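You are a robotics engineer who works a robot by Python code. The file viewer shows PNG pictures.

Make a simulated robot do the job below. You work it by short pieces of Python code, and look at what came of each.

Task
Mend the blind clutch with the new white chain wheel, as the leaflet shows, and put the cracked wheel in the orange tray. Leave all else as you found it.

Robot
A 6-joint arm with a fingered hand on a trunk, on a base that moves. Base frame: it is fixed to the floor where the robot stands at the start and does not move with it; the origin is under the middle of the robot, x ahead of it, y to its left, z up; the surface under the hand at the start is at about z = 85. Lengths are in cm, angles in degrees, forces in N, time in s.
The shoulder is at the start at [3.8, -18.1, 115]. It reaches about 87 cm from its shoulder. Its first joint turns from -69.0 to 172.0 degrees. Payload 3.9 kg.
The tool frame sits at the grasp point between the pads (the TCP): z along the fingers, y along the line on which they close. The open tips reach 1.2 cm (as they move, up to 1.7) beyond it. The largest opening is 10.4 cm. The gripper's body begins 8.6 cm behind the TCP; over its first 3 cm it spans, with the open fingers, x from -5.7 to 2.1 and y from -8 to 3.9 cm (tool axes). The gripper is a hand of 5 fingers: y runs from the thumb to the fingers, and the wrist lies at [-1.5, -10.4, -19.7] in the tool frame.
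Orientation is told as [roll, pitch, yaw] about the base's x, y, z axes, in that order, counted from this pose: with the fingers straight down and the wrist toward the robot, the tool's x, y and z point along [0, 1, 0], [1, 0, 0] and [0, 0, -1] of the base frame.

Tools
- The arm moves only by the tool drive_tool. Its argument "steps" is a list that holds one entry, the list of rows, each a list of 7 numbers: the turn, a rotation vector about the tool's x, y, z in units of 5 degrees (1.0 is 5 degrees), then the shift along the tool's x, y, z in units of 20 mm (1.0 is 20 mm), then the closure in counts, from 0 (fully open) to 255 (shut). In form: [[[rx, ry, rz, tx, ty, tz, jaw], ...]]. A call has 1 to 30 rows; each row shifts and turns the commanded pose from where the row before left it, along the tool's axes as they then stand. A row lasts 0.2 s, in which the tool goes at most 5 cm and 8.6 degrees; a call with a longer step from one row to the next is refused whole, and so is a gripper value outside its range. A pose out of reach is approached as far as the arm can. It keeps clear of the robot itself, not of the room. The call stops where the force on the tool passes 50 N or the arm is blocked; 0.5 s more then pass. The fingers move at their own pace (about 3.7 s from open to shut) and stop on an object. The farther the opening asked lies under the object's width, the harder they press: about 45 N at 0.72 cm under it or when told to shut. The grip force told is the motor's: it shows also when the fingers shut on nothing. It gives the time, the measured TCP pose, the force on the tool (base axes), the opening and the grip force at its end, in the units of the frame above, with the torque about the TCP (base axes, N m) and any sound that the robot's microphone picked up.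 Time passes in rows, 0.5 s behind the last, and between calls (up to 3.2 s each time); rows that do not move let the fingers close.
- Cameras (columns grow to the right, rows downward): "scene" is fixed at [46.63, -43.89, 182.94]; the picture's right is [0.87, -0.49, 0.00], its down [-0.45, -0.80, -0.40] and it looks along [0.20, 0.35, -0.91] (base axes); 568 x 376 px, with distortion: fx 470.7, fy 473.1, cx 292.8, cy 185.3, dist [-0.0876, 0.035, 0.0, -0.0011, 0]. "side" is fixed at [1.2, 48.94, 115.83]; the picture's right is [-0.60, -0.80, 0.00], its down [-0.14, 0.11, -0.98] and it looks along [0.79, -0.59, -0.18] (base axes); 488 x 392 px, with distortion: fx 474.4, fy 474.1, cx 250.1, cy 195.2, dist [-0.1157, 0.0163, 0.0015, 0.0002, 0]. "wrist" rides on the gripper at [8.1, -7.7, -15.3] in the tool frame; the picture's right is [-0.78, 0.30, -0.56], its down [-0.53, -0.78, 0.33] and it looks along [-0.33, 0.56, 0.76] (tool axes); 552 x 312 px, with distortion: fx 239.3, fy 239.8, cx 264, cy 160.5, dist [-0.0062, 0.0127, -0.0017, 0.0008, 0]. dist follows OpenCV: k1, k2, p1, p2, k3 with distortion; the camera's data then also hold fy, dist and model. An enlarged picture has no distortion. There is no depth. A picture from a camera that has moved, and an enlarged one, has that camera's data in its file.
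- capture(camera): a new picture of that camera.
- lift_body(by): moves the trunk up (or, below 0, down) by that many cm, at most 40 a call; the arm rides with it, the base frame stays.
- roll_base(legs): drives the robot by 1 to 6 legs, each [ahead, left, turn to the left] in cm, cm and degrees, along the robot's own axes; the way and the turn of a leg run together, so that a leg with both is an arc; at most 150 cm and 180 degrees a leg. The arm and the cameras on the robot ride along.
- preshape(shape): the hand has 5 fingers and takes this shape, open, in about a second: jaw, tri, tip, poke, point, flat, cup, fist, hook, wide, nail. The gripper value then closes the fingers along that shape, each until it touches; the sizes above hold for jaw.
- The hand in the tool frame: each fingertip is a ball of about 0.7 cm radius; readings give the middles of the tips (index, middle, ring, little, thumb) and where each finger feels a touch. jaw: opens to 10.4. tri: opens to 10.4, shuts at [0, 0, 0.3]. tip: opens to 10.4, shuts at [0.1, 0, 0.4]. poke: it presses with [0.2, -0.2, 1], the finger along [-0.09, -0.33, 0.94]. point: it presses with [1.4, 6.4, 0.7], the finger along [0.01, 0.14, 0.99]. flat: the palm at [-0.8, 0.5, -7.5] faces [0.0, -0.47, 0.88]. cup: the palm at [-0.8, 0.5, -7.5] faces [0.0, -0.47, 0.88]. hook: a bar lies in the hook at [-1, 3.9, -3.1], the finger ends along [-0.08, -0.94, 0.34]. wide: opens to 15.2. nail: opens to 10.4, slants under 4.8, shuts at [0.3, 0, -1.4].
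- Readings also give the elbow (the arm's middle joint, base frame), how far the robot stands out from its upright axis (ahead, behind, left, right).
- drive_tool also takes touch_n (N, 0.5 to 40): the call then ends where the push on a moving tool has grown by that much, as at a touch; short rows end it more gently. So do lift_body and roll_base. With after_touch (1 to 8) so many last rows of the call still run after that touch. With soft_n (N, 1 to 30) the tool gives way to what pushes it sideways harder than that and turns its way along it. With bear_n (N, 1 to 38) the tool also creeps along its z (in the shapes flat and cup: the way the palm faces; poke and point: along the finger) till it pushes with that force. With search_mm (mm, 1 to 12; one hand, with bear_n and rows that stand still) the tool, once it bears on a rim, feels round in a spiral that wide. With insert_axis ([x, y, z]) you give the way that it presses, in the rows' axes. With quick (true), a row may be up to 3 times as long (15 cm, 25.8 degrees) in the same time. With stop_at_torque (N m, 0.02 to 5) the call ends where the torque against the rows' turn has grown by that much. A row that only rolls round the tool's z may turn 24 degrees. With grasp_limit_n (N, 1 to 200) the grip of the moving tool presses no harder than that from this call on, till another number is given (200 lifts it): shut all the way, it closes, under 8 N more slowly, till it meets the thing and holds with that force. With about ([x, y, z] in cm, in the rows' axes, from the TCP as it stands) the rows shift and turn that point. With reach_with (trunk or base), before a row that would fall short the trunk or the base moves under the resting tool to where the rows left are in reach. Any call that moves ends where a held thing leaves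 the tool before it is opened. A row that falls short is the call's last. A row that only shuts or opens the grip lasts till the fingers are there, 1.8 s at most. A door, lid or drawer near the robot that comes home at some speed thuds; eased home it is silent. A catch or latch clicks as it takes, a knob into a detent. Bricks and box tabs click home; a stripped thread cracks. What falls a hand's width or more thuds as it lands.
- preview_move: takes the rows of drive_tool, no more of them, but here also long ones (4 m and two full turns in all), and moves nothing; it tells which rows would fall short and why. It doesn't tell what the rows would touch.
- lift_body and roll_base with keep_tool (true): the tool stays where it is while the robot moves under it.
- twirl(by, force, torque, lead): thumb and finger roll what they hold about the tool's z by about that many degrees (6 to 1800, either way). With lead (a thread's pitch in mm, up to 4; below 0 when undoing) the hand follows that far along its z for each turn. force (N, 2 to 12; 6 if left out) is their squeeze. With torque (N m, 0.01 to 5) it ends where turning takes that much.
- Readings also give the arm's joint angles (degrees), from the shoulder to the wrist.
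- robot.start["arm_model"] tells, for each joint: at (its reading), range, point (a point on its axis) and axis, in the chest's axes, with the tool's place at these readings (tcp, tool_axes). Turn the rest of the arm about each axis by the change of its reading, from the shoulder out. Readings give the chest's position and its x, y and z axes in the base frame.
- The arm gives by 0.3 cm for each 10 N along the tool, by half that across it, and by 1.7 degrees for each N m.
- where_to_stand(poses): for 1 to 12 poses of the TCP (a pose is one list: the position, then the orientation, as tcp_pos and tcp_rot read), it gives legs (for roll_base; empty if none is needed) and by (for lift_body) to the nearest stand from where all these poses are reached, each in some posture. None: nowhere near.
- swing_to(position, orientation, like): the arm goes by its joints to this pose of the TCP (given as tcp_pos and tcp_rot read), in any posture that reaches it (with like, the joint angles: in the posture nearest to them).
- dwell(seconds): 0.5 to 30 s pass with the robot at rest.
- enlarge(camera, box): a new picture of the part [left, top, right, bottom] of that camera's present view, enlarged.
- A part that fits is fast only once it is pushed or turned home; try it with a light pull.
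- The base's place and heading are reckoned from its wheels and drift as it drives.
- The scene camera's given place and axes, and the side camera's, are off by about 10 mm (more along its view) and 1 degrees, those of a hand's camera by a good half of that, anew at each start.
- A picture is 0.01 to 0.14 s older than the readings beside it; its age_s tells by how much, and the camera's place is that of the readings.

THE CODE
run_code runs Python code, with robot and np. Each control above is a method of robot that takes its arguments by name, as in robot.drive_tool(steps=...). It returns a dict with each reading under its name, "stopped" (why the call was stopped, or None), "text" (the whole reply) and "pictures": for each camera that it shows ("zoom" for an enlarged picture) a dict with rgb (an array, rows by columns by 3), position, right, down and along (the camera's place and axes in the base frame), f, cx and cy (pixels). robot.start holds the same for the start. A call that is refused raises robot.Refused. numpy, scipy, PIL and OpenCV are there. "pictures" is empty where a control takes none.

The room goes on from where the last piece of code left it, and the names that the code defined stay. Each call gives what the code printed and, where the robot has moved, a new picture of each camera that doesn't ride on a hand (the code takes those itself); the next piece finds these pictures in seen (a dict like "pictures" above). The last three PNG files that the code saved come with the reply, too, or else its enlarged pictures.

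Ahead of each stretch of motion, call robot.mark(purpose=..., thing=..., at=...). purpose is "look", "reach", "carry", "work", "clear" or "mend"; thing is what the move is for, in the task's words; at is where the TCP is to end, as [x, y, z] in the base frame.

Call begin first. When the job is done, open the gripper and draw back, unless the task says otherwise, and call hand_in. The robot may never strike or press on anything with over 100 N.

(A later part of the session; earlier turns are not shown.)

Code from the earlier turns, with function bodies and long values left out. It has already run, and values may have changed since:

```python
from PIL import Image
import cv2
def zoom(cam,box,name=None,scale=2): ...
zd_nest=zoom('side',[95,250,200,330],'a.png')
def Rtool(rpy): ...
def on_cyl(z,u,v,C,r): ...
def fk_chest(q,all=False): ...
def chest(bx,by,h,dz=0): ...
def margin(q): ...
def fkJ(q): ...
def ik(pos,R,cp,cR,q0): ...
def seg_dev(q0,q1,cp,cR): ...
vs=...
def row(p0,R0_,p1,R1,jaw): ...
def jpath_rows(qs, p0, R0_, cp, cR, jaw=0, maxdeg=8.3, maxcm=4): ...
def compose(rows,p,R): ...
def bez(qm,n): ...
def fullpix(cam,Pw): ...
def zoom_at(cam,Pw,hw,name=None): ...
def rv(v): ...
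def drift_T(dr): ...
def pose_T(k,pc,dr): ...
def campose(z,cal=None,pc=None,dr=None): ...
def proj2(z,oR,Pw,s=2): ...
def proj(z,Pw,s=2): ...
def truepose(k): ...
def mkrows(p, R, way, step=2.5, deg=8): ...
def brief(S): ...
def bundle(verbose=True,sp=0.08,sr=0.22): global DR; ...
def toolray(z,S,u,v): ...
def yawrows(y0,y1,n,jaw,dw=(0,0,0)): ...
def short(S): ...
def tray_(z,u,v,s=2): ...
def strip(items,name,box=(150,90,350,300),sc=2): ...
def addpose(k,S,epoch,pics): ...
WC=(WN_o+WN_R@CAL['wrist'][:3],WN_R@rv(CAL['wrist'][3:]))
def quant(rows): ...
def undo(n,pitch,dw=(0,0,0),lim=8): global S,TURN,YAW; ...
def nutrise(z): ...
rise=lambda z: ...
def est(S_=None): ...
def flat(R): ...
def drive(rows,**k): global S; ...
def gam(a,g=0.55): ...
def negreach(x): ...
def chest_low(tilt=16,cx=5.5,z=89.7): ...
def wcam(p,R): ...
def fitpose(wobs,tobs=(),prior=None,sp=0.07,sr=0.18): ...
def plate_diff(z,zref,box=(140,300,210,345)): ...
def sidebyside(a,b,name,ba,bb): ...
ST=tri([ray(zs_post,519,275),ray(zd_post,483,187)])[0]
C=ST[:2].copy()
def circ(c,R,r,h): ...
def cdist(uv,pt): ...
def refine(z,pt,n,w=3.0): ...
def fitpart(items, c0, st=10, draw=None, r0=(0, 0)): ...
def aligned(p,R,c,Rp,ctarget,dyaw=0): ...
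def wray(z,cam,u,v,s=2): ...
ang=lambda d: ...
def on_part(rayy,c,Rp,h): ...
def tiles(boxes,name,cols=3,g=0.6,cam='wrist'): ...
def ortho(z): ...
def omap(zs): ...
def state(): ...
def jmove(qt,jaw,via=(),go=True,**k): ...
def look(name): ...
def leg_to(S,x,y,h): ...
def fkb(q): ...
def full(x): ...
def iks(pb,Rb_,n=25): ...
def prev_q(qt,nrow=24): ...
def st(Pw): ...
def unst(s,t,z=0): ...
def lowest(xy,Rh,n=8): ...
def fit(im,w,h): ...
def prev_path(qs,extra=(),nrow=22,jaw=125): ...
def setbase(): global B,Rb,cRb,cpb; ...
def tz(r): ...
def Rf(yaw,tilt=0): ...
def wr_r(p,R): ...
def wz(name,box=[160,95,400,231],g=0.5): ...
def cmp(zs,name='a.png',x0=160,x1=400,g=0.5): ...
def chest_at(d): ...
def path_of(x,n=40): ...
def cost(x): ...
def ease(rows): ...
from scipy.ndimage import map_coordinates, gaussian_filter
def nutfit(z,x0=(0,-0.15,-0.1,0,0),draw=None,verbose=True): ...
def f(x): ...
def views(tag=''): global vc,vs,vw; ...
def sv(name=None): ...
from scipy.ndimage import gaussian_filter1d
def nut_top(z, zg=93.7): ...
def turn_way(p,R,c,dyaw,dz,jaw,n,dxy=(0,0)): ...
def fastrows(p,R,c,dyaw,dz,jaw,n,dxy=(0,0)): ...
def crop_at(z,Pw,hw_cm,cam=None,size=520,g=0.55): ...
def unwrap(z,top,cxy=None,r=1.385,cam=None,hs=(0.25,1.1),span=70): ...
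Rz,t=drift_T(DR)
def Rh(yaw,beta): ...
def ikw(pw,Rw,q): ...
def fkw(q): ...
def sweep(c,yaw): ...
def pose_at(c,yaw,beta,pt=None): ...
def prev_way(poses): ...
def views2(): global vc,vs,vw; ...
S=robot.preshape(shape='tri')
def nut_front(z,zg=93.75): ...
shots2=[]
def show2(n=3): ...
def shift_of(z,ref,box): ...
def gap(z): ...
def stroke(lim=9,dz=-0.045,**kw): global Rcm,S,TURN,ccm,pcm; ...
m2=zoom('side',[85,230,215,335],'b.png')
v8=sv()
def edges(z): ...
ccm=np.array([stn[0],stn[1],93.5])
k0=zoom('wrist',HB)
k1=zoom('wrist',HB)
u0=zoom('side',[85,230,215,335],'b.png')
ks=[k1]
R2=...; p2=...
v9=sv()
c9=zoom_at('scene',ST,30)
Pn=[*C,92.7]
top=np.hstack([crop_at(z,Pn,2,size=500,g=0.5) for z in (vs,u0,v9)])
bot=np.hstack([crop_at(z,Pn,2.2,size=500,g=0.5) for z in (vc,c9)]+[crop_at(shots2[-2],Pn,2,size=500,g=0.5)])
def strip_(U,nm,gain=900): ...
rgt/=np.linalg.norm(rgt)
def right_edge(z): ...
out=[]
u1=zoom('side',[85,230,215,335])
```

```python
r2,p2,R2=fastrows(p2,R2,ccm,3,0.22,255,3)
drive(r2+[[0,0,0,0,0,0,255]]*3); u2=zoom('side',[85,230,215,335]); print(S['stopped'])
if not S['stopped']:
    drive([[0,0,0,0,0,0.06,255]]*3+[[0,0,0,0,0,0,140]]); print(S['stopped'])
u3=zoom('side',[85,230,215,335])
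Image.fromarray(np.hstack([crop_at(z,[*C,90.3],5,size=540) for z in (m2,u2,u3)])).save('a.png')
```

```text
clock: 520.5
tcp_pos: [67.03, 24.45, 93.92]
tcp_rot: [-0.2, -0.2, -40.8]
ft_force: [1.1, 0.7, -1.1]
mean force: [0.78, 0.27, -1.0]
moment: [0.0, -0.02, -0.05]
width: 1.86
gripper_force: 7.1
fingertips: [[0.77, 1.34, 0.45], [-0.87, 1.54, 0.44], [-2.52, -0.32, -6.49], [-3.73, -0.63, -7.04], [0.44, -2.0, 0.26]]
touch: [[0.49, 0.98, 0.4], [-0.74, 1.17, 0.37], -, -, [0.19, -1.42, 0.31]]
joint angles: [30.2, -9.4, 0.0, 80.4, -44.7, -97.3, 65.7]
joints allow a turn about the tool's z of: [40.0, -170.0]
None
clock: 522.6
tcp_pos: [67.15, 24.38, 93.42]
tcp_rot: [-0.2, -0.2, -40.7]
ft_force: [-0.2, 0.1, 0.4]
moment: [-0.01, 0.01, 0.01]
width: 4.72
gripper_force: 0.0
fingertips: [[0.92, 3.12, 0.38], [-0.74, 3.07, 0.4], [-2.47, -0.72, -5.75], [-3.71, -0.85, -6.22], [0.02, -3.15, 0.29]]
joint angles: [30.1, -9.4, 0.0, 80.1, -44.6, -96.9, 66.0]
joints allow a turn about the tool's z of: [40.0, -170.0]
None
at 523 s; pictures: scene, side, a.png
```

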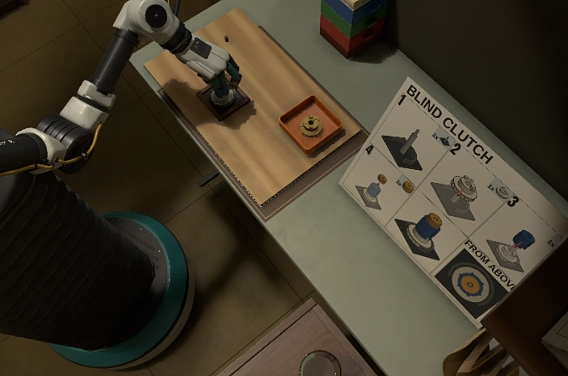

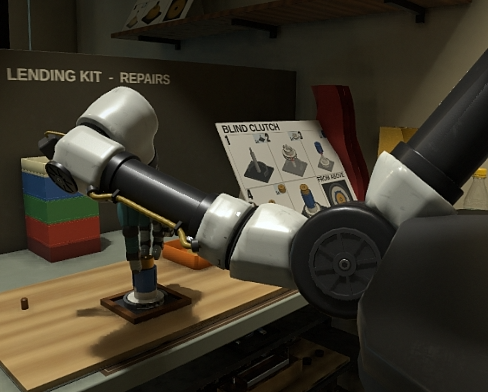

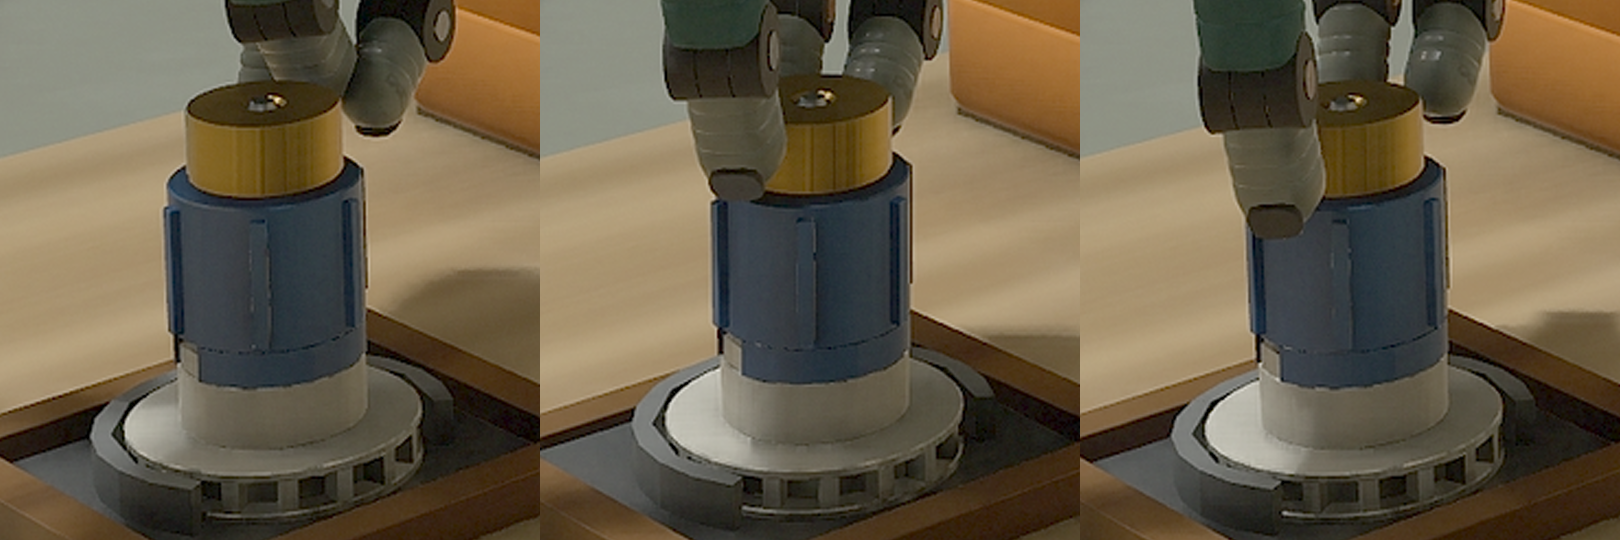

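```python
pe,Re=est(); pf=np.array([60,10,110.0])
rows=mkrows(pe,Re,[(pe+[0,0,3.5],None,110,1.2),(pf,Rtool([0,0,10]),0,2.2)])
pv=robot.preview_move(steps=[quant(rows)])['text']; print(len(rows),pv); assert pv.startswith('every')
robot.mark(purpose='clear',thing='blind clutch',at=[float(x) for x in Rz.T@(pf-t)])
drive(rows); print(S['stopped'])
f1=zoom('side',[95,250,200,330]); print(edges(f1)); f2=zoom('scene',[130,0,400,220],'b.png'); f3=zoom('side',[0,130,300,371],'c.png')
Image.fromarray(np.hstack([crop_at(zd_nest,[*C,90],5.6,size=760),crop_at(f1,[*C,90],5.6,size=760)])).save('a.png')
```

```text
12 every row is in reach
fingertips at the last pose, as now bent (base frame): [[67.4, 14.2, 109.6], [67.8, 12.5, 109.6], [64.5, 10.0, 115.7], [64.7, 8.8, 116.3], [61.5, 11.8, 109.7]]
clock: 526.1
tcp_pos: [64.55, 12.51, 109.85]
tcp_rot: [0.1, 0.1, 13.6]
ft_force: [0.8, -0.1, -0.9]
moment: [0.03, 0.0, -0.01]
width: 9.8
gripper_force: 0.0
fingertips: [[0.95, 5.44, 0.39], [-0.75, 5.92, 0.39], [-2.44, -0.7, -5.54], [-3.61, -0.81, -6.19], [-0.03, -5.98, 0.11]]
joint angles: [24.3, 31.3, 0.0, 127.9, 21.4, -114.1, 30.6]
joints allow a turn about the tool's z of: [0.0, -100.0]
None
(np.float64(91.945), np.float64(92.005))
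at 527 s; pictures: scene, side, b.png, c.png, a.png
```

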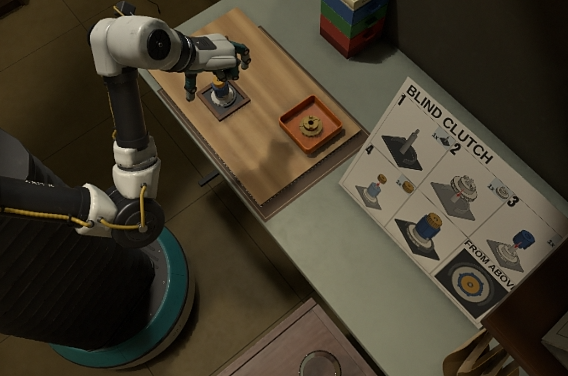

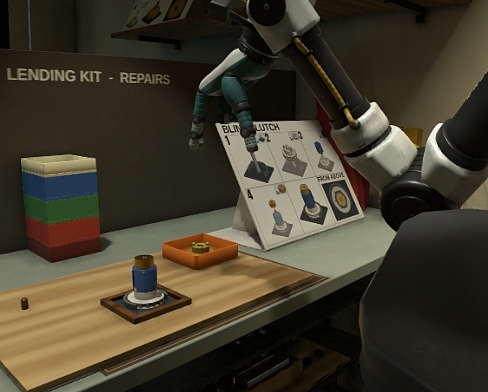

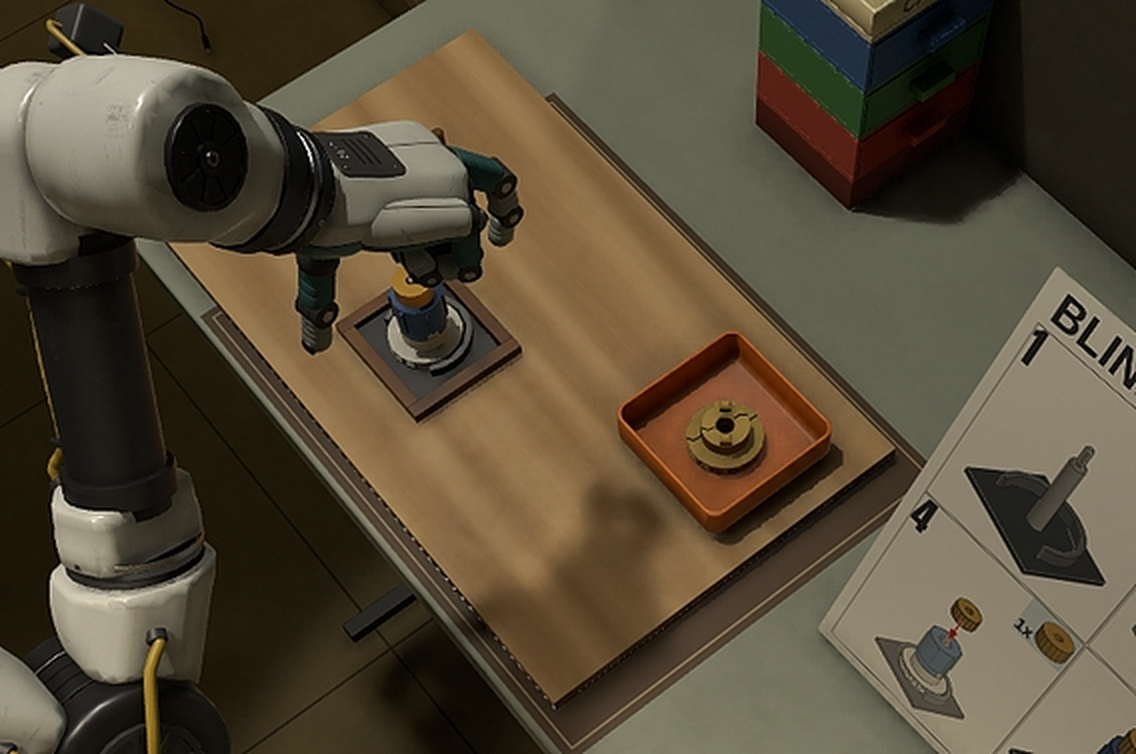

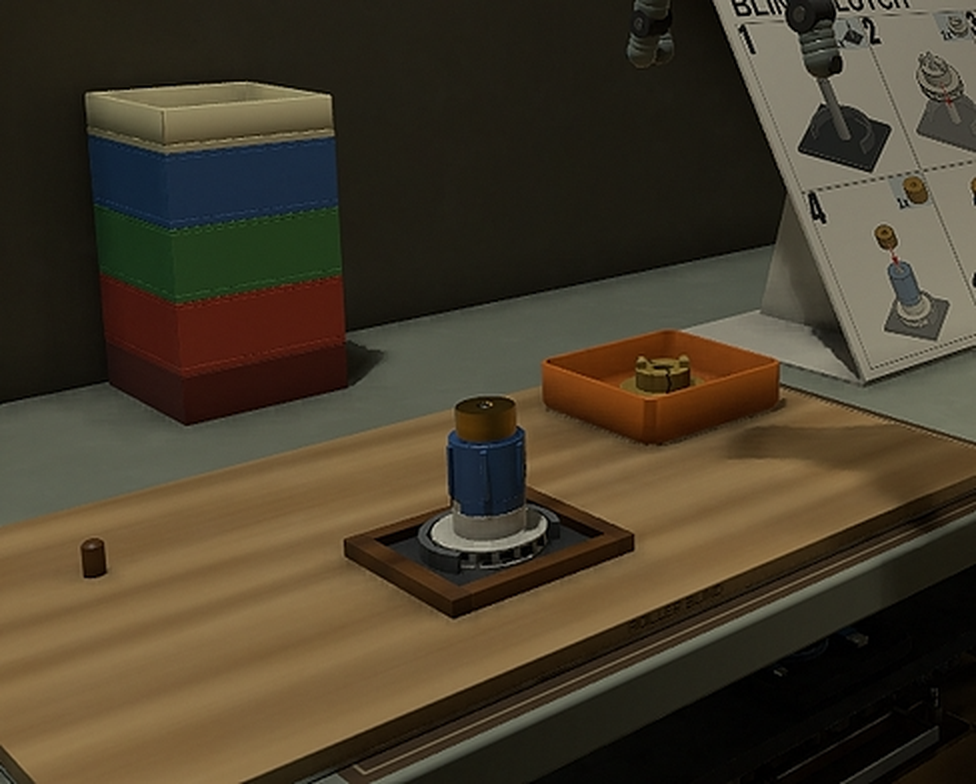

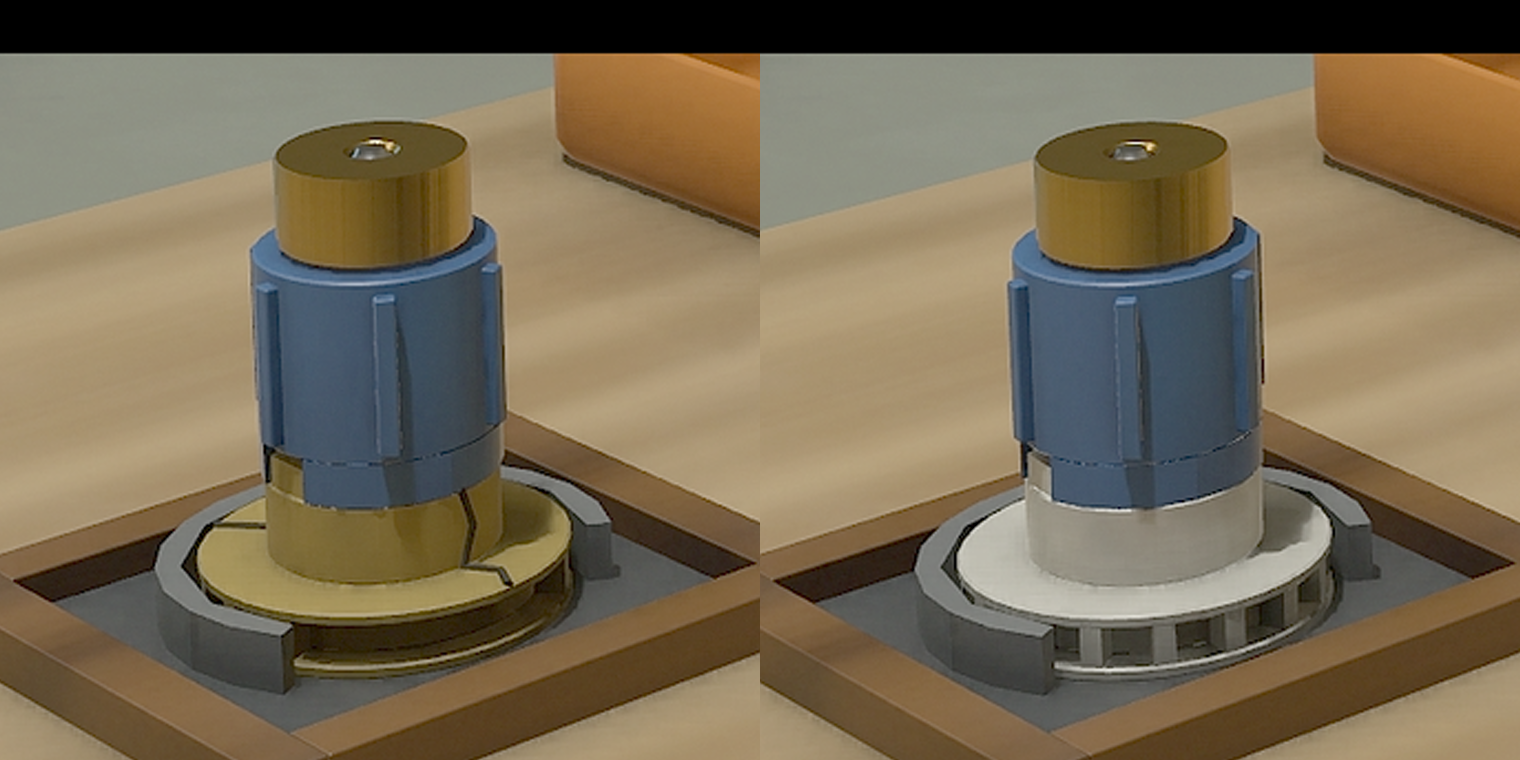

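Request:
hand_in()

```text
Handed in.
```

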